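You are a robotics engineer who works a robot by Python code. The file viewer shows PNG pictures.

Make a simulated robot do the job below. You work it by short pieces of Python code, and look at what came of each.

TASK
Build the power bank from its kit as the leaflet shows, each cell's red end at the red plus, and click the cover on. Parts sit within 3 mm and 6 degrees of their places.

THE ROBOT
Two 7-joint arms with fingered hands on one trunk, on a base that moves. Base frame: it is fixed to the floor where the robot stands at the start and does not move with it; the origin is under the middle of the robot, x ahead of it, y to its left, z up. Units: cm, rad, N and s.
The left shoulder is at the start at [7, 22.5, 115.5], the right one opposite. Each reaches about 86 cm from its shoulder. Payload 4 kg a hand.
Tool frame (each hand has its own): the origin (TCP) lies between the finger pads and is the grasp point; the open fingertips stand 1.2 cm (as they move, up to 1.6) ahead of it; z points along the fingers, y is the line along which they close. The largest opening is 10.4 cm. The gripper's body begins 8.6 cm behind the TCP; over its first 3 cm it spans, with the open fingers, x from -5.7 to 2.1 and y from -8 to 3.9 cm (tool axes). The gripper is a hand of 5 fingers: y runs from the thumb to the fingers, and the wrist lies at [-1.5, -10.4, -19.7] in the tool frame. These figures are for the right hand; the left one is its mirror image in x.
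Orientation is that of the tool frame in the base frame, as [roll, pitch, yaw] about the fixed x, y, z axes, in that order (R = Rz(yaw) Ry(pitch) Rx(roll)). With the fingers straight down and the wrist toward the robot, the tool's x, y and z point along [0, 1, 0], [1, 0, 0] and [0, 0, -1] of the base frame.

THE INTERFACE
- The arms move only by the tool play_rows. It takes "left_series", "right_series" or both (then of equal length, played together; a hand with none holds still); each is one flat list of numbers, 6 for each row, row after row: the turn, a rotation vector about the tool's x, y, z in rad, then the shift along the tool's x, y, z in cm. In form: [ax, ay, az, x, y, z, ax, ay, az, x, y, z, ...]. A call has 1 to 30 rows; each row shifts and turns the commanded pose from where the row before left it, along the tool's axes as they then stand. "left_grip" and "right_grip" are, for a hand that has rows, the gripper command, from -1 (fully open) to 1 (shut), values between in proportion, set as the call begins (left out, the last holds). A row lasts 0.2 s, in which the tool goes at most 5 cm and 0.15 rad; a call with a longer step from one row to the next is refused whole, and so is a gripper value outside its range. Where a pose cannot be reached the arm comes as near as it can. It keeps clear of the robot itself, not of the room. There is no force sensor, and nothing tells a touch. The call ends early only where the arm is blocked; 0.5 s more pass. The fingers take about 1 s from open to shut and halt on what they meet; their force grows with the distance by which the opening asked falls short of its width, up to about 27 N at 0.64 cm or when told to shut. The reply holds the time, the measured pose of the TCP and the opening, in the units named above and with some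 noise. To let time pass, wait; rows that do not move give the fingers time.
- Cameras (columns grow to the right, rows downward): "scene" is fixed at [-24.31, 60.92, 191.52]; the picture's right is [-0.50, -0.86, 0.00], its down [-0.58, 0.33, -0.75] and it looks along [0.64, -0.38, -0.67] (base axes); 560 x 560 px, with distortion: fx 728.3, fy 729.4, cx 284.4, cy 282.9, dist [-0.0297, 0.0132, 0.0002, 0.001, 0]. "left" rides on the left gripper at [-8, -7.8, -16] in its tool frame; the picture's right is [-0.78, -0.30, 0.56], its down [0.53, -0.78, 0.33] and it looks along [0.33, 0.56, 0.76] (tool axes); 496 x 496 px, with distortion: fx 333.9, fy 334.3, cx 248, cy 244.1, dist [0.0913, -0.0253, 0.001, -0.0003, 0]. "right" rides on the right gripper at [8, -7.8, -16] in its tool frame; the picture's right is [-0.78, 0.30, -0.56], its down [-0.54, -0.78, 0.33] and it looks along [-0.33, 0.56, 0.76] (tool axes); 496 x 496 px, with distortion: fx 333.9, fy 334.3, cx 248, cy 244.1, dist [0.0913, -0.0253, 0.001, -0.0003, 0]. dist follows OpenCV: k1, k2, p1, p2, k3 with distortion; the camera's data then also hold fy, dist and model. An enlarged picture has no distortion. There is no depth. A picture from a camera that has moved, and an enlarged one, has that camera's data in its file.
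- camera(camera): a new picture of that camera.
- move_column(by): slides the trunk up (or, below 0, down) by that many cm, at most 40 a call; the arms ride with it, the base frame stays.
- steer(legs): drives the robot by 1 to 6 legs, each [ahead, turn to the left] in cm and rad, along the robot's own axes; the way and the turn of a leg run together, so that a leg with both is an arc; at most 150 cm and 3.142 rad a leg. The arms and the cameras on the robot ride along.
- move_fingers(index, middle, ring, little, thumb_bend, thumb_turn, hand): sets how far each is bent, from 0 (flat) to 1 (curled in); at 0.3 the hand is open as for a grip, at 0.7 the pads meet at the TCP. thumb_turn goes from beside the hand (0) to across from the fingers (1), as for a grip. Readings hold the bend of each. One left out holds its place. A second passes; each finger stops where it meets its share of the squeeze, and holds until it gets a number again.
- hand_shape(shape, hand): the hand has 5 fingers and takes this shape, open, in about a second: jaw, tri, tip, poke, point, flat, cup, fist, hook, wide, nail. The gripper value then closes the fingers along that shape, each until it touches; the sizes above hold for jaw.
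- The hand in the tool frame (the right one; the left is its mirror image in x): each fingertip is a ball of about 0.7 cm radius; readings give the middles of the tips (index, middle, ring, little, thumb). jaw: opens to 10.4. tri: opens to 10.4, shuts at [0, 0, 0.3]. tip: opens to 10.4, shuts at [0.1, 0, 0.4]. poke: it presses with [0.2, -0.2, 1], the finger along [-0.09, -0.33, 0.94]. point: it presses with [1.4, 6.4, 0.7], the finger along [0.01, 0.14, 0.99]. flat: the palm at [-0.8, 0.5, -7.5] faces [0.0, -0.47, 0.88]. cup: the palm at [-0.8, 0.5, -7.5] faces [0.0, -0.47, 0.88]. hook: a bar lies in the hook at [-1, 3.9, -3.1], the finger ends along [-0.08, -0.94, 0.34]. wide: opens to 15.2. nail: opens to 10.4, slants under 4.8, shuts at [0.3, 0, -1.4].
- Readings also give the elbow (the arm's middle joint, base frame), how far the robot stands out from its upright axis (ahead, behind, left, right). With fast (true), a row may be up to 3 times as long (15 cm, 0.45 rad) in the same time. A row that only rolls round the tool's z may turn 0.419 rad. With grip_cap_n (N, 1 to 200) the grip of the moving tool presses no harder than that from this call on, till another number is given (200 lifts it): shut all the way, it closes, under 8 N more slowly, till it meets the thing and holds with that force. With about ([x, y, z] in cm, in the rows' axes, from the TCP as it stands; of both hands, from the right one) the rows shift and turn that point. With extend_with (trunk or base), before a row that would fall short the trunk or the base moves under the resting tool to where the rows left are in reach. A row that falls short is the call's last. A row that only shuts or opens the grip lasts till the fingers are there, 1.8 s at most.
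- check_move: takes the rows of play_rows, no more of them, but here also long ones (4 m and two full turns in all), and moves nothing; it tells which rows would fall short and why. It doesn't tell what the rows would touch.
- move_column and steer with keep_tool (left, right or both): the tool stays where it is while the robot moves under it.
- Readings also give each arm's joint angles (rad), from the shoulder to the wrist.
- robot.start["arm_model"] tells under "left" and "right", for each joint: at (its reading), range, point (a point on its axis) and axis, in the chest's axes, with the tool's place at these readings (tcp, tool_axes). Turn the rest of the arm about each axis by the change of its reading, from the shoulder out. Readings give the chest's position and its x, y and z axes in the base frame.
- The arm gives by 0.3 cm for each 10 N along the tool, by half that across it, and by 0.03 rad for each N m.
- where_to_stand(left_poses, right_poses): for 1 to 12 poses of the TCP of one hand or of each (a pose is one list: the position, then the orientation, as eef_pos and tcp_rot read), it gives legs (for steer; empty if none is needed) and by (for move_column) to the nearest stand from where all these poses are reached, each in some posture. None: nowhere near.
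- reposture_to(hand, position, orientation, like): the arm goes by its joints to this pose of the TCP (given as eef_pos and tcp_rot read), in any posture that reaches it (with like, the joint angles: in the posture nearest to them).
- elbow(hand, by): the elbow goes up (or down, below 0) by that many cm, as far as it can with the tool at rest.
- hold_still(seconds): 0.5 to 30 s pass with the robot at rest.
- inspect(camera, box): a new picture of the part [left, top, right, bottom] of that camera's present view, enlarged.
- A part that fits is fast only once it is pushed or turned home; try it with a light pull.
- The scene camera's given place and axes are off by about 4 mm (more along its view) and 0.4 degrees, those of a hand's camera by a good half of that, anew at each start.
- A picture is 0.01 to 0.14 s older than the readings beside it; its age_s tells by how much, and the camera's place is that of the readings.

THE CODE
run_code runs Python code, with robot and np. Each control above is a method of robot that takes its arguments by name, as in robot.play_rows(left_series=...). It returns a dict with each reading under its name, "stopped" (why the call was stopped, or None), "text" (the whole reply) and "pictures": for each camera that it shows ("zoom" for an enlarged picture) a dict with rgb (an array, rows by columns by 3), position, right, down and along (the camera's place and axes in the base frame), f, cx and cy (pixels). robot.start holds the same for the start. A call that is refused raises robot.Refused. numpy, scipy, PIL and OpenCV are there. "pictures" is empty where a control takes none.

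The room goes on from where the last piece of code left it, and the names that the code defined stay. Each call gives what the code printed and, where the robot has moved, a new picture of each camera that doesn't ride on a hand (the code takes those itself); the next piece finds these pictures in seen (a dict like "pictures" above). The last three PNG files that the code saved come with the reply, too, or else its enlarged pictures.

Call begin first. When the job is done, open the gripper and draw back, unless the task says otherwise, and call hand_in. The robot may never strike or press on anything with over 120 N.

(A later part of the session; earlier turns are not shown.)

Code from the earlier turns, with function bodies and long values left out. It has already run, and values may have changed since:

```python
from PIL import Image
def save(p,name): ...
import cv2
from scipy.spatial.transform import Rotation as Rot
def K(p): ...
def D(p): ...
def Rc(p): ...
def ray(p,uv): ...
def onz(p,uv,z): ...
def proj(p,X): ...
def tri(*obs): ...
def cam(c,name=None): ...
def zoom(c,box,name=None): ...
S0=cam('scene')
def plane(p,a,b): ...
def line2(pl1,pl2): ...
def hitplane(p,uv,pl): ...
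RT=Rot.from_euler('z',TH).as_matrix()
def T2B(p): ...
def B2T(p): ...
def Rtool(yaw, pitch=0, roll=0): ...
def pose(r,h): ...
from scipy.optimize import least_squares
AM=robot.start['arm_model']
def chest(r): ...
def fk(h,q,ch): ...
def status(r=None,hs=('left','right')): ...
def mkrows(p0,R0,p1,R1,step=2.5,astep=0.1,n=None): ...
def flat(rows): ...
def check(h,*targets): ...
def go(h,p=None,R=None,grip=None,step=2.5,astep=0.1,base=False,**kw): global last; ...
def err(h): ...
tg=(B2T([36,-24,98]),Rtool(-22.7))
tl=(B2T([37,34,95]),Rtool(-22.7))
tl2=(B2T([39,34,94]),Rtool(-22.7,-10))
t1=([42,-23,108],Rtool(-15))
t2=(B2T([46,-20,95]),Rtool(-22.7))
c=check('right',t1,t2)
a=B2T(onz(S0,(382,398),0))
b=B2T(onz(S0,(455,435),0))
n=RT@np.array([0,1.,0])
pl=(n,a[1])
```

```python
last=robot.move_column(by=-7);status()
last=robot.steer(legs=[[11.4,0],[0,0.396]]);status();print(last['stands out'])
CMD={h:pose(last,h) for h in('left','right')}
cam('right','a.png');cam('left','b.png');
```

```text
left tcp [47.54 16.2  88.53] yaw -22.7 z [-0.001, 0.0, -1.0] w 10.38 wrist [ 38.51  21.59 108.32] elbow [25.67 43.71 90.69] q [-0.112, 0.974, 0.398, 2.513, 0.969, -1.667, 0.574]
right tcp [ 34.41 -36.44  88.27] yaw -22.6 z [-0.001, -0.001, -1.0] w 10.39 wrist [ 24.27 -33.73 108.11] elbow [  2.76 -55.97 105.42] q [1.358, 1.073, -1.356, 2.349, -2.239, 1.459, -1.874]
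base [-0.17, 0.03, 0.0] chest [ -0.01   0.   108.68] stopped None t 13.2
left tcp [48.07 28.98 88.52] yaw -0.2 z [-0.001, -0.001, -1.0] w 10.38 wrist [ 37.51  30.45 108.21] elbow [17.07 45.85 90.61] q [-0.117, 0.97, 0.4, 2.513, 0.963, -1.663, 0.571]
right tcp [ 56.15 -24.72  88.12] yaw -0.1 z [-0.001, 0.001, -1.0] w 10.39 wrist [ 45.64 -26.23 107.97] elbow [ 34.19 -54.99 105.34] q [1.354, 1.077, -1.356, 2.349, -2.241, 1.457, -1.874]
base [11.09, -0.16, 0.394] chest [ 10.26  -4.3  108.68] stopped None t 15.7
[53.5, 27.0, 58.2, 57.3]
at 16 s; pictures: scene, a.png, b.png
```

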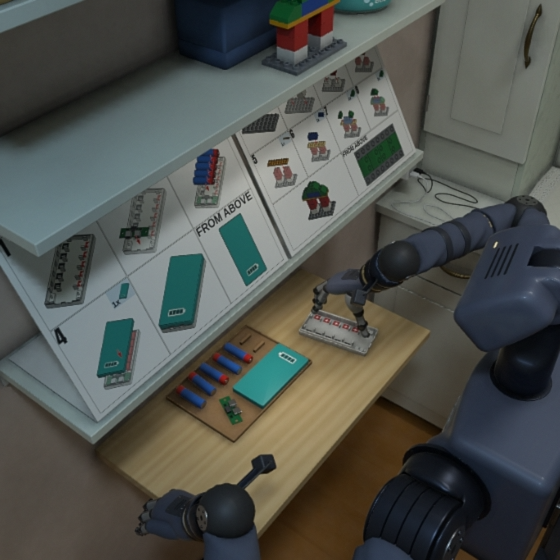

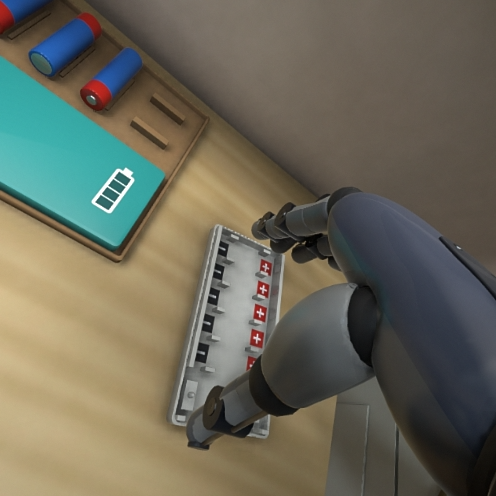

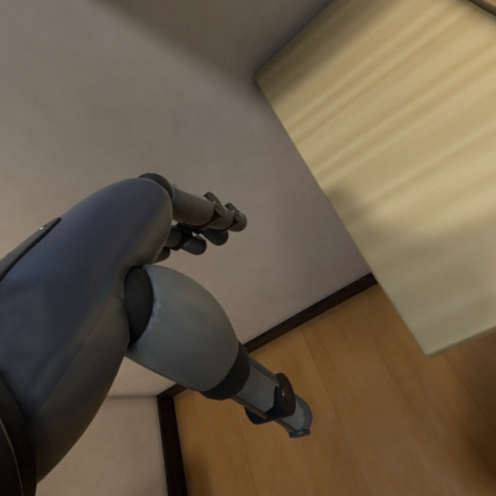

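```python
def shelfd(P):
    P=np.atleast_2d(P);du=np.maximum(55.6-P[:,0],0);dz=np.maximum(111.8-P[:,2],0);return np.hypot(du,dz)
def clear(h,r=None):
    r=r or last
    _,_,pts=fk(h,r[h+'_joint angles'],chest(r));w=B2T(pts[5]);e=B2T(pts[3])
    s=np.linspace(0,1,12)[:,None];P=w+(e-w)*s;rad=3.8+s[:,0]*1.0
    return round(float((shelfd(P)-rad).min()),1)
def wristclear(h,p,R):
    w=np.array(p)+RT.T@R@np.array([-1.5 if h=='right' else 1.5,-10.4,-19.7]);return w,float(shelfd(w)[0]-3.8)
def sync(h): CMD[h]=pose(last,h)
def viewpose(h,C,R,d=23):
    s=1 if h=='right' else -1
    t=np.array([8*s,-7.8,-16])+d*np.array([-0.033*s,0.458,0.889])
    return np.array(C,float)-RT.T@R@t,R
def boxof(p,X,m=8):
    uv=proj(p,[T2B(x) for x in X]);a=uv.min(0)-m;b=uv.max(0)+m;c=(a+b)/2;s=min(max((b-a).max(),84),p['rgb'].shape[0])
    c=np.clip(c,s/2,p['rgb'].shape[0]-s/2)
    return [int(c[0]-s/2),int(c[1]-s/2),int(c[0]-s/2)+int(s),int(c[1]-s/2)+int(s)]
CC=np.array([58.3,-28.5,80.5]);CY=np.radians(13.7)
def casepts(a=8,b=4.2): 
    return [CC+np.array([np.cos(CY)*x-np.sin(CY)*y,np.sin(CY)*x+np.cos(CY)*y,z]) for x in(-a,a) for y in(-b,b) for z in(-.5,1)]
VIEWS=[]
def view(h,X,name=None,tag=''):
    p=cam(h);z=zoom(h,boxof(p,X),name);VIEWS.append(dict(h=h,p=p,z=z,r=last,tag=tag,cmd=CMD[h]));return z
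for yaw in (0,45,80,-45,-80):
    t=viewpose('right',CC,Rtool(yaw));print(yaw,t[0],wristclear('right',*t),check('right',t).split('\n')[0])
go('right',*viewpose('right',CC,Rtool(0)));status(hs=['right']);print(clear('right'),err('right'))
view('right',casepts(),'a.png','case');
```

```text
0 [ 55.57 -35.74  84.95] (array([ 45.17, -37.24, 104.65]), 8.850445249081154) every row is in reach
45 [ 61.49 -35.55  84.95] (array([ 55.19, -43.97, 104.65]), 3.3645310394565513) right hand would fall short: row 3 (row 3: joint 7 at its end (1 is at the shoulder); short by 3.0 cm and 0.192 rad; another posture of the arm reaches the last pose; with extend_with the robot looks for a place from which the rows are in reach)
80 [ 64.96 -32.45  84.95] (array([ 64.63, -42.95, 104.65]), 3.353000000000006) right hand would fall short: row 3, 4, 5 (row 3: joint 7 at its end (1 is at the shoulder); short by 1.2 cm and 0.14 rad; another posture of the arm reaches the last pose; with extend_with the robot looks for a place from which the rows are in reach)
-45 [ 51.25 -31.69  84.95] (array([ 42.83, -25.39, 104.65]), 10.83510276603274) every row is in reach
-80 [ 50.69 -27.06  84.95] (array([ 47.41, -17.08, 104.65]), 7.073062487755263) every row is in reach
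right tcp [ 55.47 -35.84  85.19] yaw -0.1 z [-0.003, 0.001, -1.0] w 10.39 wrist [ 45.07 -37.33 104.9 ] elbow [ 23.28 -59.37 107.01] q [1.241, 1.44, -1.363, 2.299, -2.213, 1.112, -2.143]
base [11.09, -0.16, 0.392] chest [ 10.4   -4.36 108.63] stopped None t 17.2
8.8 (array([-0.09, -0.1 ,  0.24]), array([ 0.06,  0.15, -0.06]))
at 17 s; pictures: scene, a.png
```

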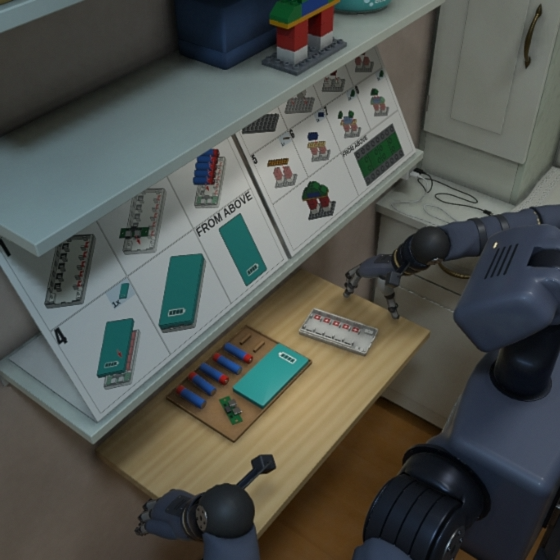

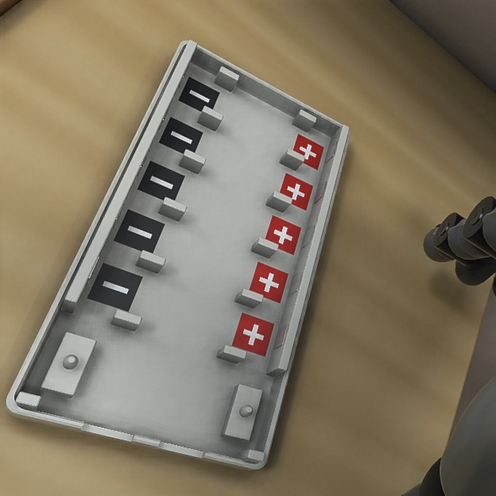

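```python
t1=([48,-48,86],Rtool(0));t2=([35,-52,84],Rtool(0))
c=check('right',t1,t2);print(c)
if c.startswith('every'):
    go('right',*t1);go('right',*t2);status(hs=['right'])
    q=np.array(last['right_joint angles']);q2=q.copy();q2[4]+=np.pi;q2[5]*=-1;q2[6]+=np.pi
    for s in np.linspace(0,1,7):
        p,R,pts=fk('right',q+(q2-q)*s,chest(last));print(B2T(p),B2T(p+R@[0,7,0]),B2T(p+R@[8,-7.8,-16]))
    print(q2)
```

```text
every row is in reach
right fingertips at the last pose, as now bent (base frame): [[57.5, -31.7, 83.8], [58.2, -33.2, 83.7], [58.9, -34.8, 84.1], [59.3, -36.2, 86.0], [46.9, -36.7, 83.9]]
right tcp [ 34.88 -52.01  84.32] yaw -0.1 z [0.006, -0.005, -1.0] w 10.39 wrist [ 24.34 -53.28 103.98] elbow [  7.88 -50.05 130.12] q [0.424, 2.416, -1.386, 2.368, -1.794, -0.103, -2.782]
base [11.09, -0.16, 0.392] chest [ 10.32  -4.18 108.65] stopped None t 20.8
[ 34.85 -51.88  84.29] [ 41.85 -51.89  84.31] [ 27.01 -43.8  100.22]
[ 36.87 -50.62  85.64] [ 41.45 -55.67  84.05] [ 33.77 -48.64 104.81]
[ 39.02 -52.36  87.13] [ 38.82 -57.45  82.34] [ 33.61 -58.2  104.95]
[ 38.87 -55.68  87.14] [ 36.32 -55.85  80.62] [ 26.63 -62.97 100.48]
[ 36.39 -57.24  85.55] [ 36.27 -52.42  80.47] [ 19.81 -58.17  95.8 ]
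[ 34.19 -55.31  84.  ] [ 38.84 -50.42  82.13] [ 20.   -48.59  95.59]
[ 34.85 -51.88  84.28] [ 41.85 -51.88  84.31] [ 27.   -43.8  100.22]
[ 0.42  2.42 -1.39  2.37  1.35  0.1   0.36]
at 21 s; pictures: scene
```

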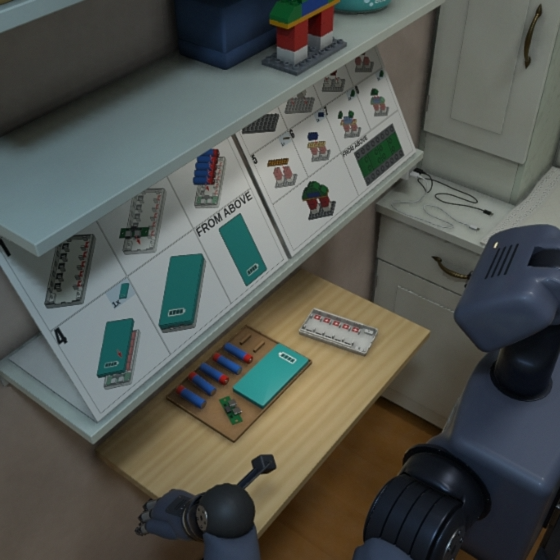

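```python
def ik(h,p,R,q0,ez,ch=None):
    ch=ch or chest(last);lim=np.array(AM[h]['range'])
    def f(q):
        pp,RR,pts=fk(h,q,ch)
        return np.r_[pp-T2B(p),20*Rot.from_matrix(RR@R.T).as_rotvec(),0.05*(pts[3][2]-ez)]
    s=least_squares(f,np.clip(q0,lim[:,0]+1e-3,lim[:,1]-1e-3),bounds=(lim[:,0],lim[:,1]));return s.x,np.abs(s.fun[:6]).max(),B2T(fk(h,s.x,ch)[2][3])
qq,e,el=ik('right',[36,-52,85],Rtool(0),[0.5,1.2,-0.5,2.2,0.9,-1.1,0.8],100);print(qq,e,el)
for s in np.linspace(0,1,7):
    p,R,pts=fk('right',q+(qq-q)*s,chest(last));print(B2T(p),B2T(p+R@[0,7,0]),B2T(p+R@[8,-7.8,-16]),B2T(pts[3]))
```

```text
[ 1.92  2.43 -1.83  2.35  1.4  -1.09 -0.07] 4.263256414560601e-14 [ -4.9  -49.68 100.  ]
[ 34.85 -51.88  84.29] [ 41.85 -51.89  84.31] [ 27.01 -43.8  100.22] [  7.88 -50.05 130.12]
[ 42.54 -52.23  92.37] [ 47.2  -57.42  92.91] [ 32.47 -49.03 108.77] [  2.73 -50.   127.09]
[ 44.91 -59.32 101.13] [ 46.19 -65.55  98.2 ] [ 28.91 -59.12 112.3 ] [ -1.5  -49.95 122.86]
[ 40.54 -68.27 103.3 ] [ 41.84 -71.09  97.03] [ 21.69 -64.17 106.26] [ -4.54 -49.89 117.69]
[ 34.82 -71.57  96.74] [ 38.97 -70.59  91.19] [ 19.39 -59.63  97.14] [ -6.18 -49.82 111.9 ]
[ 33.4  -65.28  87.7 ] [ 39.87 -63.59  85.64] [ 23.27 -50.19  94.79] [ -6.3  -49.75 105.88]
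[ 36. -52.  85.] [ 43. -52.  85.] [ 28.2 -44.  101. ] [ -4.9  -49.68 100.  ]
at 21 s; pictures: none, as the robot has not moved
```

```python
def eul(R): return [float(x) for x in Rot.from_matrix(R).as_euler('xyz')]
last=robot.reposture_to(hand='right',position=[float(x) for x in T2B([35,-52,85])],orientation=eul(Rtool(0)),like=[float(x) for x in q2]);sync('right');status(hs=['right'])
go('right',[45,-42,86],Rtool(0));status(hs=['right']);print(err('right'))
```

```text
right tcp [ 34.97 -52.08  84.97] yaw -0.2 z [0.001, -0.001, -1.0] w 10.39 wrist [ 24.46 -53.32 104.72] elbow [  9.52 -49.21 131.64] q [0.339, 2.452, -1.346, 2.37, 1.323, 0.166, 0.426]
base [11.09, -0.16, 0.392] chest [ 10.31  -4.19 108.65] stopped None t 25.3
right tcp [ 45.   -41.83  86.07] yaw 0.1 z [0.002, 0.0, -1.0] w 10.39 wrist [ 34.55 -43.49 105.97] elbow [  9.16 -58.02 116.41] q [0.883, 1.969, -1.161, 2.499, 1.012, -0.738, 0.888]
base [11.09, -0.16, 0.392] chest [ 10.39  -4.38 108.75] stopped None t 26.9
(array([0.  , 0.17, 0.07]), array([ 0.  , -0.09,  0.06]))
at 27 s; pictures: scene
```

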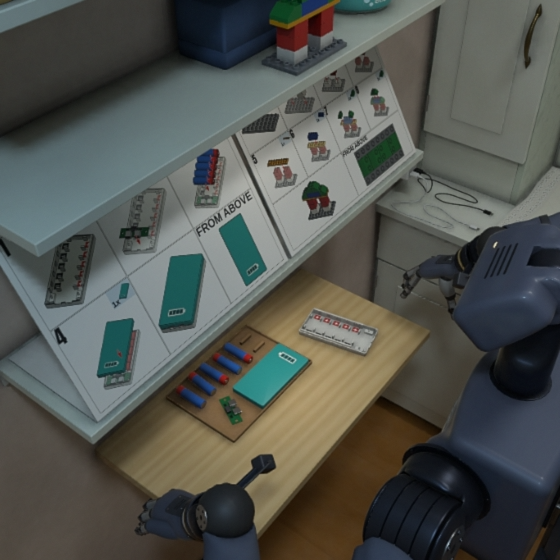

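```python
go('right',*viewpose('right',CC,Rtool(0)));status(hs=['right'])
ez=last['right_elbow'][2]
last=robot.elbow(hand='right',by=float(97-ez));status(hs=['right']);print(err('right'))
view('right',casepts(),None,'case')
for yaw,n in ((-40,'a.png'),(-80,'b.png')):
    go('right',*viewpose('right',CC,Rtool(yaw)));status(hs=['right']);print(clear('right'),err('right'))
    view('right',casepts(),n,'case');
```

```text
right tcp [ 55.64 -35.51  84.81] yaw 0.1 z [0.002, 0.0, -1.0] w 10.39 wrist [ 45.07 -37.05 104.65] elbow [ 23.31 -59.2  105.26] q [0.901, 1.41, -1.011, 2.299, 0.908, -1.157, 0.972]
base [11.09, -0.16, 0.392] chest [ 10.36  -4.36 108.75] stopped None t 28.4
right tcp [ 55.63 -35.52  84.77] yaw 0.0 z [0.003, 0.004, -1.0] w 10.39 wrist [ 45.04 -37.07 104.56] elbow [ 22.67 -57.26  97.01] q [0.284, 1.187, -0.276, 2.299, 0.855, -1.368, 0.784]
base [11.09, -0.16, 0.392] chest [ 10.38  -4.32 108.82] stopped None t 29.8
(array([ 0.07,  0.22, -0.18]), array([ 0.23, -0.15,  0.  ]))
right tcp [ 51.5  -32.22  84.87] yaw -39.8 z [-0.003, -0.006, -1.0] w 10.39 wrist [ 42.48 -26.58 104.61] elbow [ 31.06 -54.35  96.69] q [0.784, 1.03, -0.876, 2.45, 0.642, -2.016, 1.693]
base [11.09, -0.16, 0.392] chest [ 10.38  -4.29 108.73] stopped None t 31.5
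11.2 (array([-0.06,  0.07, -0.08]), array([-0.32,  0.15,  0.24]))
right tcp [ 50.43 -27.23  84.96] yaw -79.7 z [0.0, -0.002, -1.0] w 10.39 wrist [ 46.97 -17.2  104.71] elbow [ 42.98 -47.45 110.52] q [1.658, 0.728, -1.813, 2.238, 1.342, -2.012, 2.873]
base [11.09, -0.16, 0.392] chest [ 10.25  -4.34 108.73] stopped None t 33.4
7.1 (array([-0.27, -0.16,  0.01]), array([-0.09, -0.02,  0.3 ]))
at 33 s; pictures: scene, a.png, b.png
```

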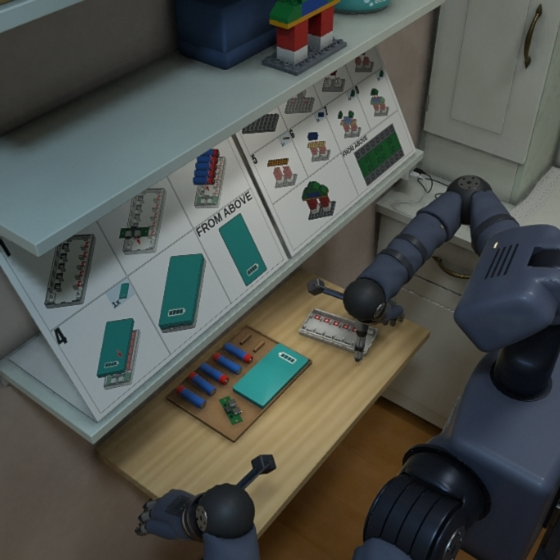

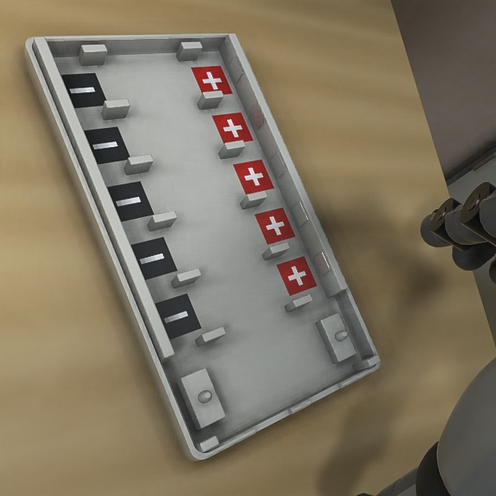

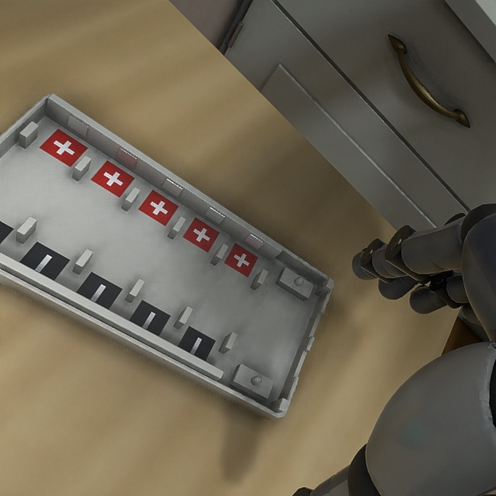

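```python
go('right',*viewpose('right',CC,Rtool(-40)))
go('right',*viewpose('right',CC,Rtool(0)));status(hs=['right'])
last=robot.elbow(hand='right',by=float(96-last['right_elbow'][2]))
for (yaw,pi,ro),n in (((10,-20,0),None),((14,0,-20),'a.png'),((40,0,0),'b.png'),((60,0,0),None),((80,0,0),'c.png')):
    t=viewpose('right',CC,Rtool(yaw,pi,ro))
    tips=np.array([t[0]+RT.T@t[1]@np.array(x) for x in last['right_fingertips']])
    t=(t[0]+[0,0,max(0,84-tips[:,2].min())],t[1])
    w,c=wristclear('right',*t);print(yaw,pi,ro,t[0],w,c)
    if c<2: print('skip');continue
    go('right',*t);status(hs=['right']);print(clear('right'),err('right'))
    view('right',casepts(),n,'case');
    if clear('right')<2: break
```

```text
right tcp [ 55.74 -35.57  85.19] yaw 0.1 z [-0.002, 0.003, -1.0] w 10.39 wrist [ 45.25 -37.1  104.78] elbow [ 24.06 -59.19 110.06] q [1.904, 1.415, -2.077, 2.295, 0.929, -1.03, 1.072]
base [11.09, -0.16, 0.392] chest [ 10.43  -4.31 108.74] stopped None t 37.0
10 -20 0 [ 55.53 -36.34  86.18] [ 39.53 -40.69 101.13] 15.487236099065267
right tcp [ 55.46 -36.39  86.1 ] yaw 10.4 z [0.334, 0.064, -0.941] w 10.39 wrist [ 39.56 -40.73 101.25] elbow [ 13.89 -57.93  98.12] q [-0.478, 1.215, 0.344, 2.389, 0.702, -0.833, 0.656]
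base [11.09, -0.15, 0.394] chest [ 10.36  -4.25 108.62] stopped None t 41.4
15.4 (array([-0.07, -0.05, -0.08]), array([0.09, 0.16, 0.49]))
14 0 -20 [ 56.93 -34.29  87.16] [ 45.55 -31.63 106.18] 7.7185918556342274
right tcp [ 56.75 -34.28  87.08] yaw 14.0 z [0.082, -0.335, -0.939] w 10.39 wrist [ 45.39 -31.65 106.34] elbow [ 28.2  -55.19  95.64] q [0.599, 1.063, -0.543, 2.344, 0.681, -1.607, 0.503]
base [11.09, -0.15, 0.392] chest [ 10.38  -4.3  108.66] stopped None t 42.9
7.8 (array([-0.18,  0.  , -0.08]), array([-0.18,  0.04,  0.01]))
40 0 0 [ 60.86 -35.8   84.95] [ 53.86 -43.64 104.65] 3.5622101107745117
right tcp [ 60.87 -35.74  85.01] yaw 40.2 z [-0.001, 0.005, -1.0] w 10.39 wrist [ 53.83 -43.74 104.77] elbow [ 26.56 -56.24  96.73] q [0.543, 1.121, -0.41, 1.902, 1.391, -1.218, -0.213]
base [11.09, -0.15, 0.392] chest [ 10.36  -4.31 108.66] stopped None t 44.7
3.5 (array([0.01, 0.06, 0.06]), array([0.27, 0.03, 0.22]))
60 0 0 [ 63.2  -34.49  84.95] [ 59.3  -44.24 104.65] 3.3529999999999918
right tcp [ 63.12 -34.38  85.05] yaw 60.3 z [-0.003, 0.005, -1.0] w 10.39 wrist [ 59.21 -44.29 104.72] elbow [ 31.18 -53.63  95.14] q [0.71, 0.972, -0.482, 1.686, 1.536, -1.393, -0.637]
base [11.09, -0.15, 0.392] chest [ 10.36  -4.32 108.66] stopped None t 46.0
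3.3 (array([-0.08,  0.11,  0.1 ]), array([0.27, 0.17, 0.33]))
80 0 0 [ 64.96 -32.45  84.95] [ 64.63 -42.95 104.65] 3.353000000000006
right tcp [ 64.96 -32.22  84.94] yaw 80.1 z [-0.005, 0.005, -1.0] w 10.39 wrist [ 64.65 -42.96 104.62] elbow [ 36.09 -50.3   94.87] q [0.866, 0.82, -0.562, 1.47, 1.604, -1.585, -0.979]
base [11.09, -0.15, 0.392] chest [ 10.39  -4.31 108.66] stopped None t 47.1
3.4 (array([ 0.  ,  0.23, -0.01]), array([0.26, 0.3 , 0.05]))
at 47 s; pictures: scene, a.png, b.png, c.png
```

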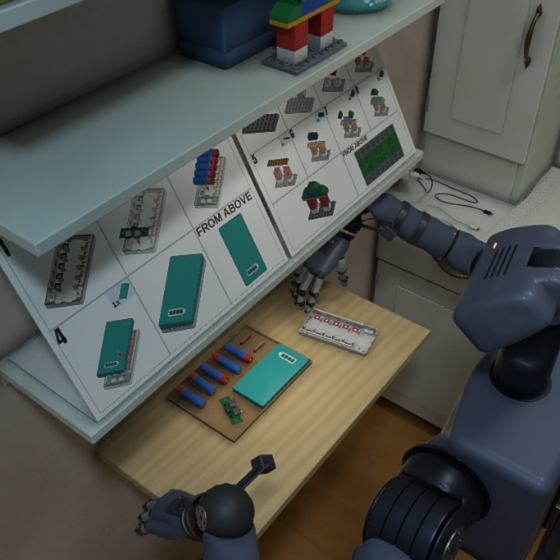

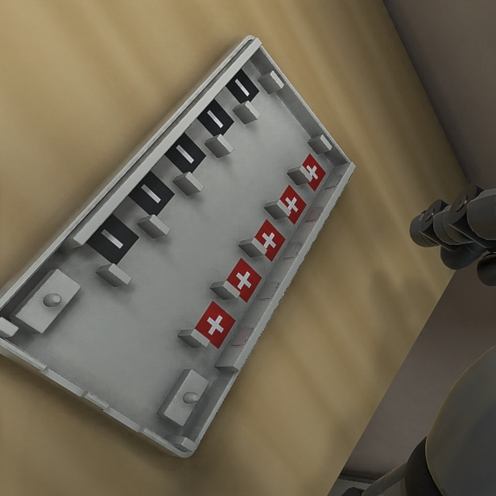

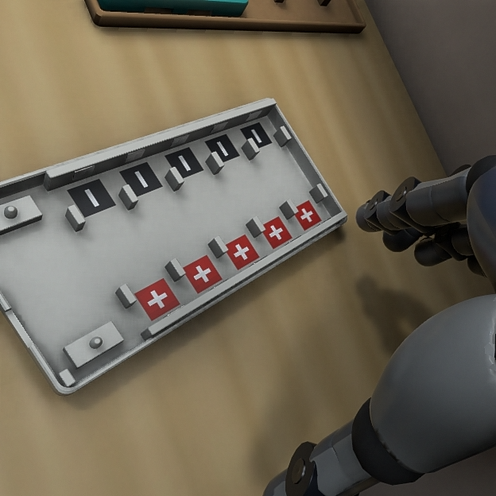

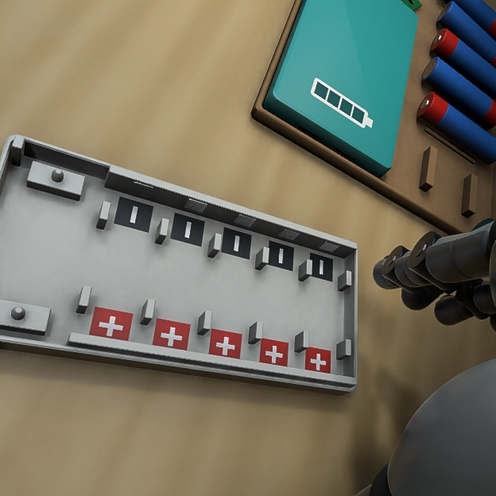

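```python
def ortho(p,c,yaw,sx,sy,z,res=0.02):
    # image: up = +x of local frame, left = +y of local frame
    nx,ny=int(sx/res),int(sy/res)
    x=(nx/2-0.5-np.arange(nx))*res;y=(ny/2-0.5-np.arange(ny))*res
    X,Y=np.meshgrid(x,y,indexing='ij');cs,sn=np.cos(yaw),np.sin(yaw)
    P=np.stack([c[0]+cs*X-sn*Y,c[1]+sn*X+cs*Y,np.full_like(X,z)],-1).reshape(-1,3)@RT.T
    C=(P-np.array(p['position']))@Rc(p);n=C[:,:2]/C[:,2:]
    d=D(p);r2=(n**2).sum(1);k=1+d[0]*r2+d[1]*r2**2
    u=n[:,0]*k+2*d[2]*n[:,0]*n[:,1]+d[3]*(r2+2*n[:,0]**2);v=n[:,1]*k+d[2]*(r2+2*n[:,1]**2)+2*d[3]*n[:,0]*n[:,1]
    Kk=K(p);u=u*Kk[0,0]+Kk[0,2];v=v*Kk[1,1]+Kk[1,2]
    im=cv2.remap(np.ascontiguousarray(p['rgb']),u.reshape(nx,ny).astype(np.float32),v.reshape(nx,ny).astype(np.float32),cv2.INTER_CUBIC)
    def back(col,row):
        x=(nx/2-0.5-row)*res;y=(ny/2-0.5-col)*res
        return np.array([c[0]+cs*x-sn*y,c[1]+sn*x+cs*y,z])
    return im,back
ims=[ortho(v['z'],CC,CY,18,10,80.2,0.03)[0] for v in VIEWS]
print(len(ims))
while len(ims)%5: ims.append(ims[0]*0)
Image.fromarray(np.vstack([np.hstack(ims[i:i+5]) for i in range(0,len(ims),5)])).save('a.png')
```

```text
9
at 47 s; pictures: a.png
```

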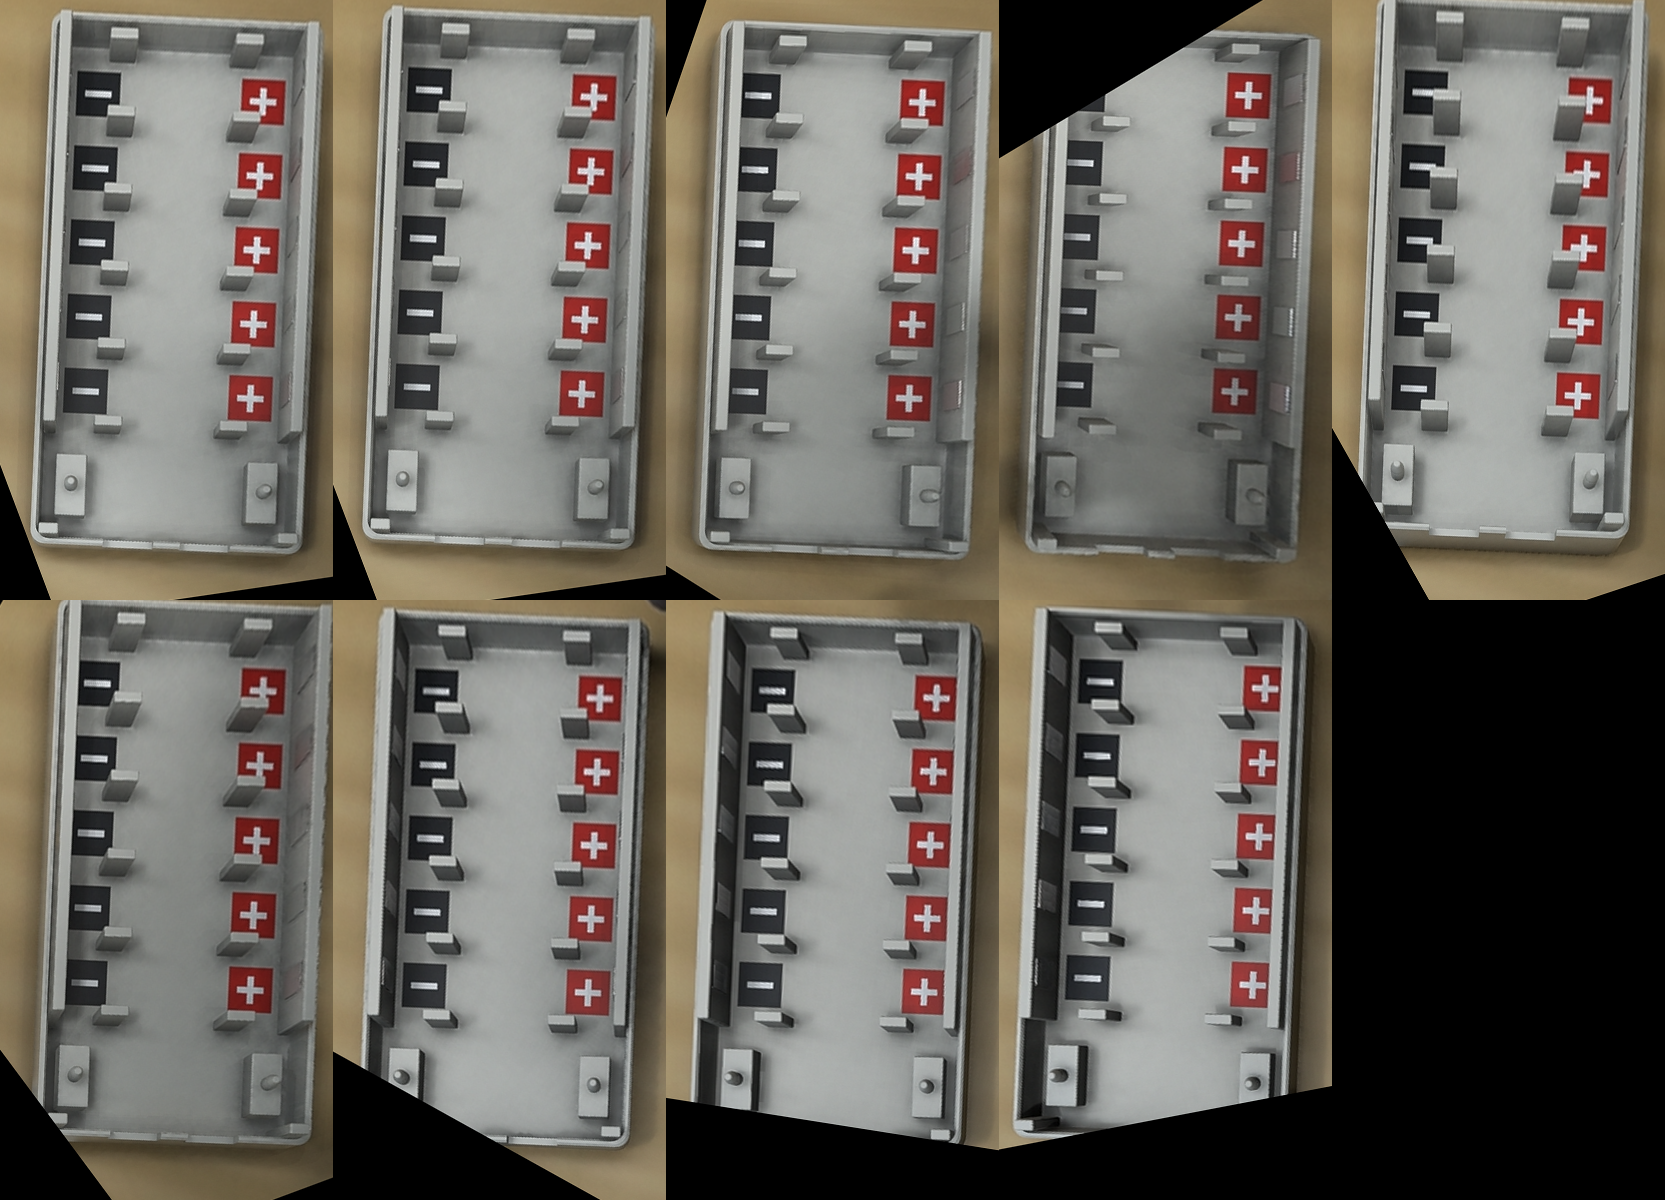

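```python
def templ(kind,res=0.02,half=0.52):
    n=int(half/res);ss=8;a=(np.arange((2*n+1)*ss)-((2*n+1)*ss-1)/2)*res/ss;Y,X=np.meshgrid(a,a)
    m=(abs(Y)<0.41)&(abs(X)<0.085)
    if kind=='+': m|=(abs(X)<0.41)&(abs(Y)<0.085)
    t=m.reshape(2*n+1,ss,2*n+1,ss).mean((1,3)).astype(np.float32);return cv2.GaussianBlur(t,(0,0),1.2),n
def subpix(M,r,c):
    if 0<r<M.shape[0]-1 and 0<c<M.shape[1]-1:
        return r+0.5*(M[r-1,c]-M[r+1,c])/(M[r-1,c]-2*M[r,c]+M[r+1,c]),c+0.5*(M[r,c-1]-M[r,c+1])/(M[r,c-1]-2*M[r,c]+M[r,c+1])
    return r,c
def findmarks(p,org,yaw,PITCH=2.23,HW=2.465,thr=0.88,win=0.6):
    # org = middle of the mark grid (table frame); returns {(i,side):pixel}
    res=0.02;im,back=ortho(p,org,yaw,14,9,org[2],res);g=im[:,:,1].astype(np.float32);out={}
    for side,kind in((1,'-'),(-1,'+')):
        t,n=templ(kind);M=cv2.matchTemplate(g,t,cv2.TM_CCOEFF_NORMED)
        for i in range(5):
            r0=int(350-(i-2)*PITCH/res)-n;c0=int(225-side*HW/res)-n;w=int(win/res)
            sub=M[r0-w:r0+w+1,c0-w:c0+w+1];r,c=np.unravel_index(sub.argmax(),sub.shape)
            if sub.max()>thr:
                rr,cc=subpix(M,r+r0-w,c+c0-w);out[(i,side)]=(proj(p,T2B(back(cc+n,rr+n)))[0],float(sub.max()))
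    return out
_,back=ortho(VIEWS[0]['z'],CC,CY,18,10,80.2,0.03)
ORG=back((92+256)/2,(242+250)/2);YAW=np.radians(11.3);print(ORG)
for v in VIEWS:
    v['m']=findmarks(v['z'],ORG,YAW);print(len(v['m']),[round(x[1],2) for x in v['m'].values()])
def adj(p,d):
    R=Rc(p);q=dict(p);q['position']=np.array(p['position'])+R@d[:3];R2=R@Rot.from_rotvec(d[3:]).as_matrix()
    q['right'],q['down'],q['along']=R2.T;return q
def Rz(a): return Rot.from_euler('z',a).as_matrix()
def ba(views,hands):
    n=len(views)
    def f(x):
        org=x[:3];yaw=x[3];pit=x[4];hw=x[5];res=[]
        for k,h in enumerate(hands): res+=[x[6+6*k:9+6*k]/0.2,x[9+6*k:12+6*k]/0.004]
        o=6+6*len(hands)
        for j,v in enumerate(views):
            k=hands.index(v['h']);e=x[o+6*j:o+6*j+6];q=adj(adj(v['z'],x[6+6*k:12+6*k]),e)
            X=np.array([T2B(org+Rz(yaw)@[(i-2)*pit,s*hw,0]) for i,s in v['m']]);uv=np.array([m[0] for m in v['m'].values()])
            res+=[(proj(q,X)-uv).ravel()/0.3,e[:3]/0.08,e[3:]/0.002]
        return np.concatenate(res)
    x0=np.r_[ORG,YAW,2.23,2.465,np.zeros(6*len(hands)+6*n)]
    s=least_squares(f,x0,x_scale='jac');cov=np.linalg.inv(s.jac.T@s.jac);return s,np.sqrt(np.diag(cov))
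s,sd=ba(VIEWS,['right'])
np.set_printoptions(precision=3)
print(s.x[:6],np.degrees(s.x[3]),sd[:6]);print(s.x[6:9],np.degrees(s.x[9:12]),sd[6:9],np.degrees(sd[9:12]));print(2*s.cost,len(s.fun)-len(s.x))
E=s.x[12:].reshape(-1,6);E[:,3:]=np.degrees(E[:,3:]);print(E)
```

```text
[ 59.92 -28.35  80.2 ]
6 [0.96, 0.96, 0.94, 0.98, 0.98, 0.95]
6 [0.96, 0.96, 0.93, 0.98, 0.98, 0.95]
10 [0.91, 0.92, 0.92, 0.93, 0.93, 0.98, 0.98, 0.97, 0.98, 0.94]
5 [0.98, 0.98, 0.97, 0.98, 0.98]
0 []
7 [0.91, 0.93, 0.93, 0.95, 0.95, 0.98, 0.97]
8 [0.94, 0.96, 0.92, 0.98, 0.98, 0.97, 0.94, 0.92]
9 [0.95, 0.96, 0.95, 0.89, 0.97, 0.98, 0.98, 0.98, 0.98]
9 [0.95, 0.95, 0.95, 0.95, 0.95, 0.89, 0.89, 0.88, 0.88]
Traceback (most recent call last):
  File "code24", line 43, in <module>
    s,sd=ba(VIEWS,['right'])
         ~~^^^^^^^^^^^^^^^^^
  File "code24", line 42, in ba
    s=least_squares(f,x0,x_scale='jac');cov=np.linalg.inv(s.jac.T@s.jac);return s,np.sqrt(np.diag(cov))
  File "code24", line 39, in f
    res+=[(proj(q,X)-uv).ravel()/0.3,e[:3]/0.08,e[3:]/0.002]
           ~~~~^^^^^
  File "code4", line 16, in proj
    X=np.atleast_2d(np.array(X,float)); c=(X-np.array(p['position']))@Rc(p)
                                           ~^~~~~~~~~~~~~~~~~~~~~~~~
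ValueError: operands could not be broadcast together with shapes (1,0) (3,)
at 47 s; pictures: none, as the robot has not moved
```

```python
VV=[v for v in VIEWS if len(v['m'])>=4]
s,sd=ba(VV,['right'])
np.set_printoptions(precision=3)
print(s.x[:6],np.degrees(s.x[3]),sd[:6]);print(s.x[6:9],np.degrees(s.x[9:12]),sd[6:9],np.degrees(sd[9:12]));print(2*s.cost,len(s.fun)-len(s.x))
E=s.x[12:].reshape(-1,6).copy();E[:,3:]=np.degrees(E[:,3:]);print(E)
for v in VV:
    # compare picture's camera place with the readings and with the arm model
    p,R=pose(v['r'],'right');pf,Rf,_=fk('right',v['r']['right_joint angles'],chest(v['r']))
    print(R.T@(v['z']['position']-p),Rf.T@(v['z']['position']-pf),v['cmd'][1].T@(v['z']['position']-v['cmd'][0]))
```

```text
[ 60.206 -28.151  79.905   0.199   2.26    2.498] 11.398761749837197 [0.054 0.044 0.241 0.004 0.029 0.032]
[-0.199 -0.187 -0.077] [-0.032  0.233 -0.192] [0.106 0.096 0.191] [0.152 0.11  0.168]
27.738808471110087 114
[[-0.025 -0.034  0.085  0.053 -0.008 -0.026]
 [-0.005  0.066  0.054 -0.05   0.001  0.024]
 [-0.011 -0.045 -0.119 -0.017  0.021 -0.025]
 [ 0.046 -0.023  0.01   0.035  0.047 -0.038]
 [-0.099  0.075  0.042 -0.074 -0.054  0.013]
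 [ 0.02  -0.025 -0.06   0.023  0.032 -0.001]
 [ 0.057 -0.089 -0.017  0.039  0.063 -0.022]
 [-0.014  0.044 -0.007 -0.016 -0.045  0.026]]
[  7.995  -7.819 -15.822] [  7.969  -7.815 -15.85 ] [  7.883  -7.861 -16.093]
[  8.037  -7.799 -15.948] [  8.006  -7.692 -15.857] [  8.194  -7.774 -15.783]
[  7.961  -7.845 -15.771] [  8.006  -7.815 -15.731] [  8.042  -7.992 -15.633]
[  8.044  -7.807 -15.812] [  8.134  -7.772 -15.736] [  7.712  -7.759 -15.813]
[  7.983  -7.681 -16.002] [  8.124  -7.733 -15.791] [  8.095  -7.839 -15.934]
[  7.944  -7.852 -15.729] [  7.933  -7.812 -15.68 ] [  7.891  -7.872 -15.803]
[  8.008  -8.031 -15.661] [  7.916  -7.966 -15.693] [  8.007  -8.067 -15.783]
[  8.062  -7.962 -15.821] [  7.994  -7.846 -15.823] [  7.998  -7.803 -15.833]
at 47 s; pictures: none, as the robot has not moved
```

```python
CC=np.array([59.2,-28.4,80.3]);CY=np.radians(11.4)
go('right',*viewpose('right',CC,Rtool(40)))
seq=[([60,-42,85],Rtool(10)),([64,-36,85],Rtool(0)),([50,-42,86],Rtool(0)),([47,-38,95],Rtool(0,0,0)),([46,-36,103],Rtool(0,8,0)),([47,-26,90],Rtool(-20)),([48,-18,86],Rtool(-30,0,-10))]
for t in seq:
    w,c=wristclear('right',*t);ck=check('right',t).split('\n')[0];print(t[0],w,c,ck)
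    if c<2 or not ck.startswith('every'): print('skip');continue
    go('right',*t);status(hs=['right']);print(clear('right'))
    view('right',casepts(),None,'case');v=VIEWS[-1];v['m']=findmarks(v['z'],ORG,YAW);print(len(v['m']))
    if clear('right')<2: break
VV=[v for v in VIEWS if len(v['m'])>=4]
s,sd=ba(VV,['right'])
print(s.x[:6],np.degrees(s.x[3]),sd[:6]);print(s.x[6:9],np.degrees(s.x[9:12]),sd[6:9],np.degrees(sd[9:12]));print(2*s.cost,len(s.fun)-len(s.x))
Image.fromarray(np.hstack([v['z']['rgb'] for v in VIEWS[-4:]])).save('a.png')
```

```text
[60, -42, 85] [ 50.018 -45.283 104.7  ] 5.23124902144568 every row is in reach
right tcp [ 59.826 -41.871  84.98 ] yaw 9.9 z [0.001, 0.005, -1.0] w 10.39 wrist [ 49.859 -45.378 104.85 ] elbow [ 22.06  -58.57  100.615] q [0.339, 1.306, -0.3, 2.012, 1.147, -1.108, 0.37]
base [11.09, -0.15, 0.392] chest [ 10.36   -4.334 108.66 ] stopped None t 50.6
5.2
5
[64, -36, 85] [ 53.6 -37.5 104.7] 3.5763134423640075 every row is in reach
right tcp [ 63.81  -36.025  85.17 ] yaw 0.2 z [0.005, 0.0, -1.0] w 10.39 wrist [ 53.181 -37.647 104.787] elbow [ 29.117 -54.263  94.316] q [0.604, 1.002, -0.475, 2.009, 0.834, -1.412, 0.621]
base [11.09, -0.15, 0.392] chest [ 10.27   -4.394 108.57 ] stopped None t 51.9
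3.6
7
[50, -42, 86] [ 39.6 -43.5 105.7] 13.323375835389474 every row is in reach
right tcp [ 49.97  -41.748  85.97 ] yaw 0.3 z [0.006, 0.0, -1.0] w 10.39 wrist [ 39.407 -43.454 105.563] elbow [ 15.866 -57.712 119.959] q [0.258, 1.958, -0.6, 2.368, 0.986, -0.625, 1.047]
base [11.09, -0.15, 0.394] chest [ 10.338  -4.205 108.48 ] stopped None t 53.7
13.6
2
[47, -38, 95] [ 36.6 -39.5 114.7] 15.200000000000006 every row is in reach
right tcp [ 47.004 -37.851  95.02 ] yaw 0.3 z [0.005, -0.002, -1.0] w 10.39 wrist [ 36.576 -39.422 114.576] elbow [ 12.002 -53.831 126.957] q [0.372, 2.208, -0.403, 2.508, 1.398, -0.654, 0.97]
base [11.09, -0.15, 0.392] chest [ 10.346  -4.317 108.59 ] stopped None t 55.2
15.2
5
[46, -36, 103] [ 38.443 -37.5   123.956] 13.357077825999045 every row is in reach
right tcp [ 45.785 -35.867 103.11 ] yaw 0.2 z [-0.142, 0.0, -0.99] w 10.39 wrist [ 38.284 -37.38  124.095] elbow [ 11.305 -51.827 129.401] q [0.367, 2.285, -0.066, 2.358, 1.99, -0.935, 0.668]
base [11.09, -0.15, 0.392] chest [ 10.312  -4.292 108.59 ] stopped None t 56.4
13.5
10
[47, -26, 90] [ 36.714 -23.853 109.7  ] 15.202228971898563 right hand would fall short: row 2, 3 (row 2: joint 4 at its end (1 is at the shoulder); short by 5.2 cm and 0.122 rad; the last pose is in reach with the trunk moved by -15.0 cm; with extend_with the robot looks for a place from which the rows are in reach)
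skip
[48, -18, 86] [ 39.965 -11.117 105.661] 12.996819031689277 right hand would fall short: row 2, 3, 4 (row 2: joint 4 at its end (1 is at the shoulder); short by 5.0 cm and 0.105 rad; another posture of the arm reaches the last pose; with extend_with the robot looks for a place from which the rows are in reach)
skip
[ 60.165 -28.146  80.156   0.197   2.22    2.456] 11.306358536301698 [0.044 0.042 0.172 0.003 0.008 0.009]
[-0.207 -0.279  0.124] [-0.093  0.265 -0.149] [0.101 0.075 0.127] [0.125 0.092 0.147]
41.46608393632084 168
at 56 s; pictures: scene, a.png
```

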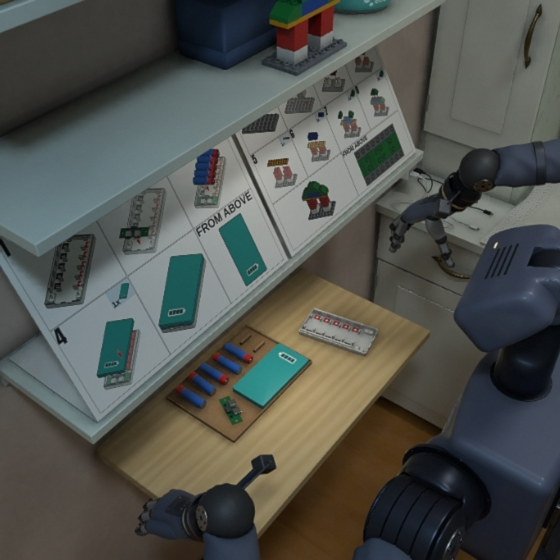

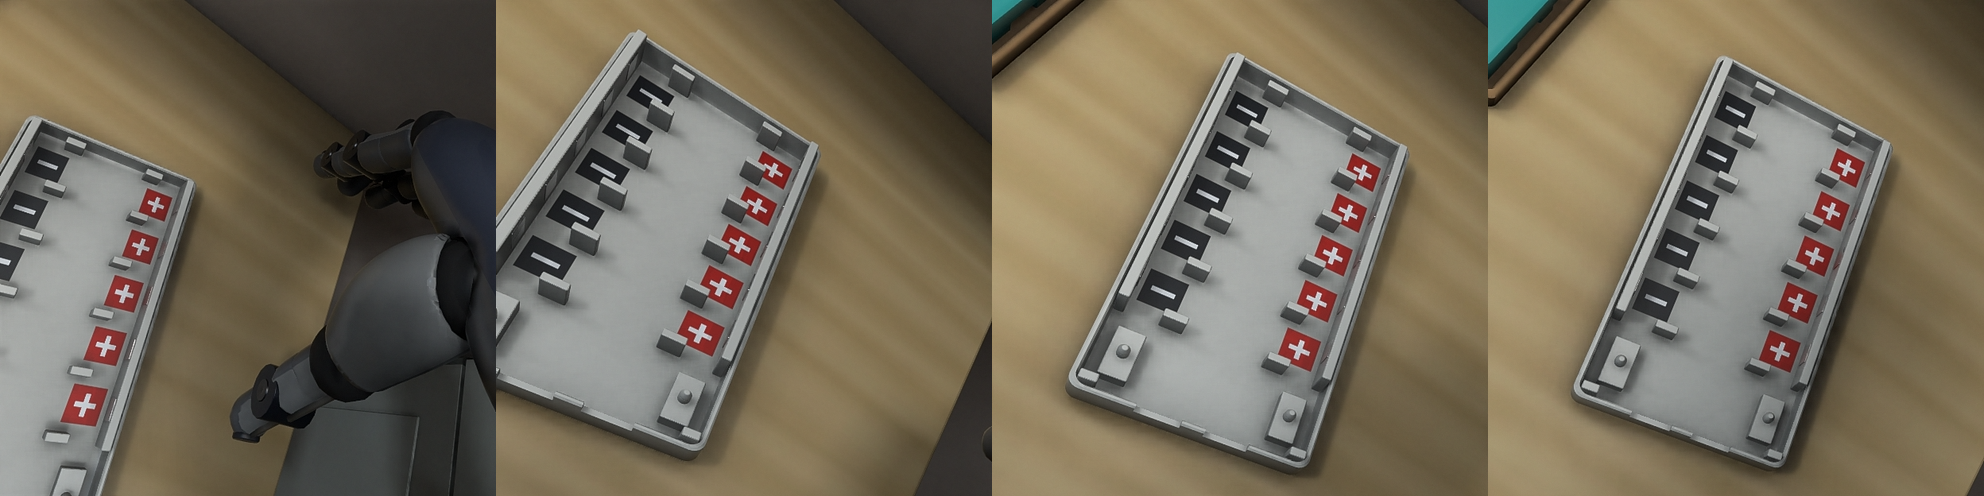

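```python
ORG=s.x[:3].copy();YAW=s.x[3];PITCH=s.x[4];HW=s.x[5];HE={'right':s.x[6:12].copy(),'left':np.zeros(6)}
for j,v in enumerate(VV): v['q']=adj(adj(v['z'],HE['right']),s.x[12+6*j:18+6*j])
def C2T(p): return ORG+Rz(YAW)@np.array(p,float)
def T2C(p): return Rz(YAW).T@(np.array(p,float)-ORG)
def sweep(views,xy,size,zs,org=None,yaw=None,res=0.02):
    org=ORG if org is None else org;yaw=YAW if yaw is None else yaw
    c=org+Rz(yaw)@[xy[0],xy[1],0];out=[]
    for z in zs:
        A=[]
        for v in views:
            im=ortho(v['q'],c,yaw,size[0],size[1],org[2]+z,res)[0]
            if im.max(2).min()==0: continue
            g=cv2.GaussianBlur(im.mean(2).astype(np.float32),(0,0),1);gx=cv2.Sobel(g,cv2.CV_32F,1,0);gy=cv2.Sobel(g,cv2.CV_32F,0,1);m=np.hypot(gx,gy);m=m-m.mean();A.append(m.ravel()/np.linalg.norm(m))
        A=np.array(A);Cc=A@A.T;n=len(A);out.append((Cc.sum()-n)/max(1,n*n-n))
    return np.array(out)
def meanortho(views,xy,size,z,res=0.02,org=None,yaw=None):
    org=ORG if org is None else org;yaw=YAW if yaw is None else yaw
    c=org+Rz(yaw)@[xy[0],xy[1],0];A=np.array([ortho(v['q'],c,yaw,size[0],size[1],org[2]+z,res)[0] for v in views]).astype(float)
    w=(A.max(3,keepdims=True)>0);return ((A*w).sum(0)/np.maximum(w.sum(0),1)).astype(np.uint8)
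zs=np.arange(0,2.01,0.05)
for n,xy,sz in (('rib',(-5.55,1.8),(0.7,1.2)),('rib2',(-1.1,-1.8),(0.7,1.2)),('wall',(-5.3,3.5),(1.2,0.9)),('wall2',(-5.3,-3.5),(1.2,0.9)),('pad',(-6.6,2.85),(0.7,1.3)),('peg',(-7.3,2.85),(0.6,0.6)),('rimfar',(6.1,0),(1,2)),('rimnear',(-9.0,0),(0.8,5)),('corner',(-8.7,3.4),(0.9,0.9)),('rimside',(-7.3,3.8),(1.5,0.7))):
    o=sweep(VV,xy,sz,zs);pk=[(round(zs[i],2),round(o[i],2)) for i in range(1,len(o)-1) if o[i]>o[i-1] and o[i]>o[i+1]];print(n,pk)
Image.fromarray(np.hstack([meanortho(VV,(-1.5,0),(17,9),z) for z in (0.6,0.85,1.1,1.3)])).save('a.png')
```

```text
rib [(np.float64(0.85), np.float32(0.55)), (np.float64(1.65), np.float32(0.04))]
rib2 [(np.float64(0.85), np.float32(0.52)), (np.float64(1.35), np.float32(0.04)), (np.float64(1.75), np.float32(0.04))]
wall [(np.float64(0.6), np.float32(0.21)), (np.float64(0.85), np.float32(0.22)), (np.float64(1.2), np.float32(0.53)), (np.float64(1.75), np.float32(0.02)), (np.float64(1.95), np.float32(0.02))]
wall2 [(np.float64(0.45), np.float32(0.15)), (np.float64(0.6), np.float32(0.17)), (np.float64(0.85), np.float32(0.27)), (np.float64(1.2), np.float32(0.6))]
pad [(np.float64(0.45), np.float32(0.79)), (np.float64(1.45), np.float32(0.06)), (np.float64(1.65), np.float32(0.08))]
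peg [(np.float64(0.6), np.float32(0.47)), (np.float64(0.95), np.float32(0.41)), (np.float64(1.45), np.float32(0.19)), (np.float64(1.6), np.float32(0.15)), (np.float64(1.8), np.float32(0.05)), (np.float64(1.95), np.float32(0.03))]
rimfar [(np.float64(0.9), np.float32(0.88)), (np.float64(1.8), np.float32(0.03)), (np.float64(1.9), np.float32(0.03))]
rimnear [(np.float64(0.35), np.float32(0.22)), (np.float64(0.65), np.float32(0.67)), (np.float64(1.55), np.float32(0.09))]
corner [(np.float64(0.2), np.float32(0.1)), (np.float64(0.9), np.float32(0.31)), (np.float64(1.2), np.float32(0.52)), (np.float64(1.5), np.float32(0.22))]
rimside [(np.float64(0.05), np.float32(0.14)), (np.float64(0.15), np.float32(0.12)), (np.float64(0.9), np.float32(0.71)), (np.float64(1.35), np.float32(0.15)), (np.float64(1.6), np.float32(0.06)), (np.float64(1.8), np.float32(0.09)), (np.float64(1.95), np.float32(0.07))]
at 56 s; pictures: a.png
```

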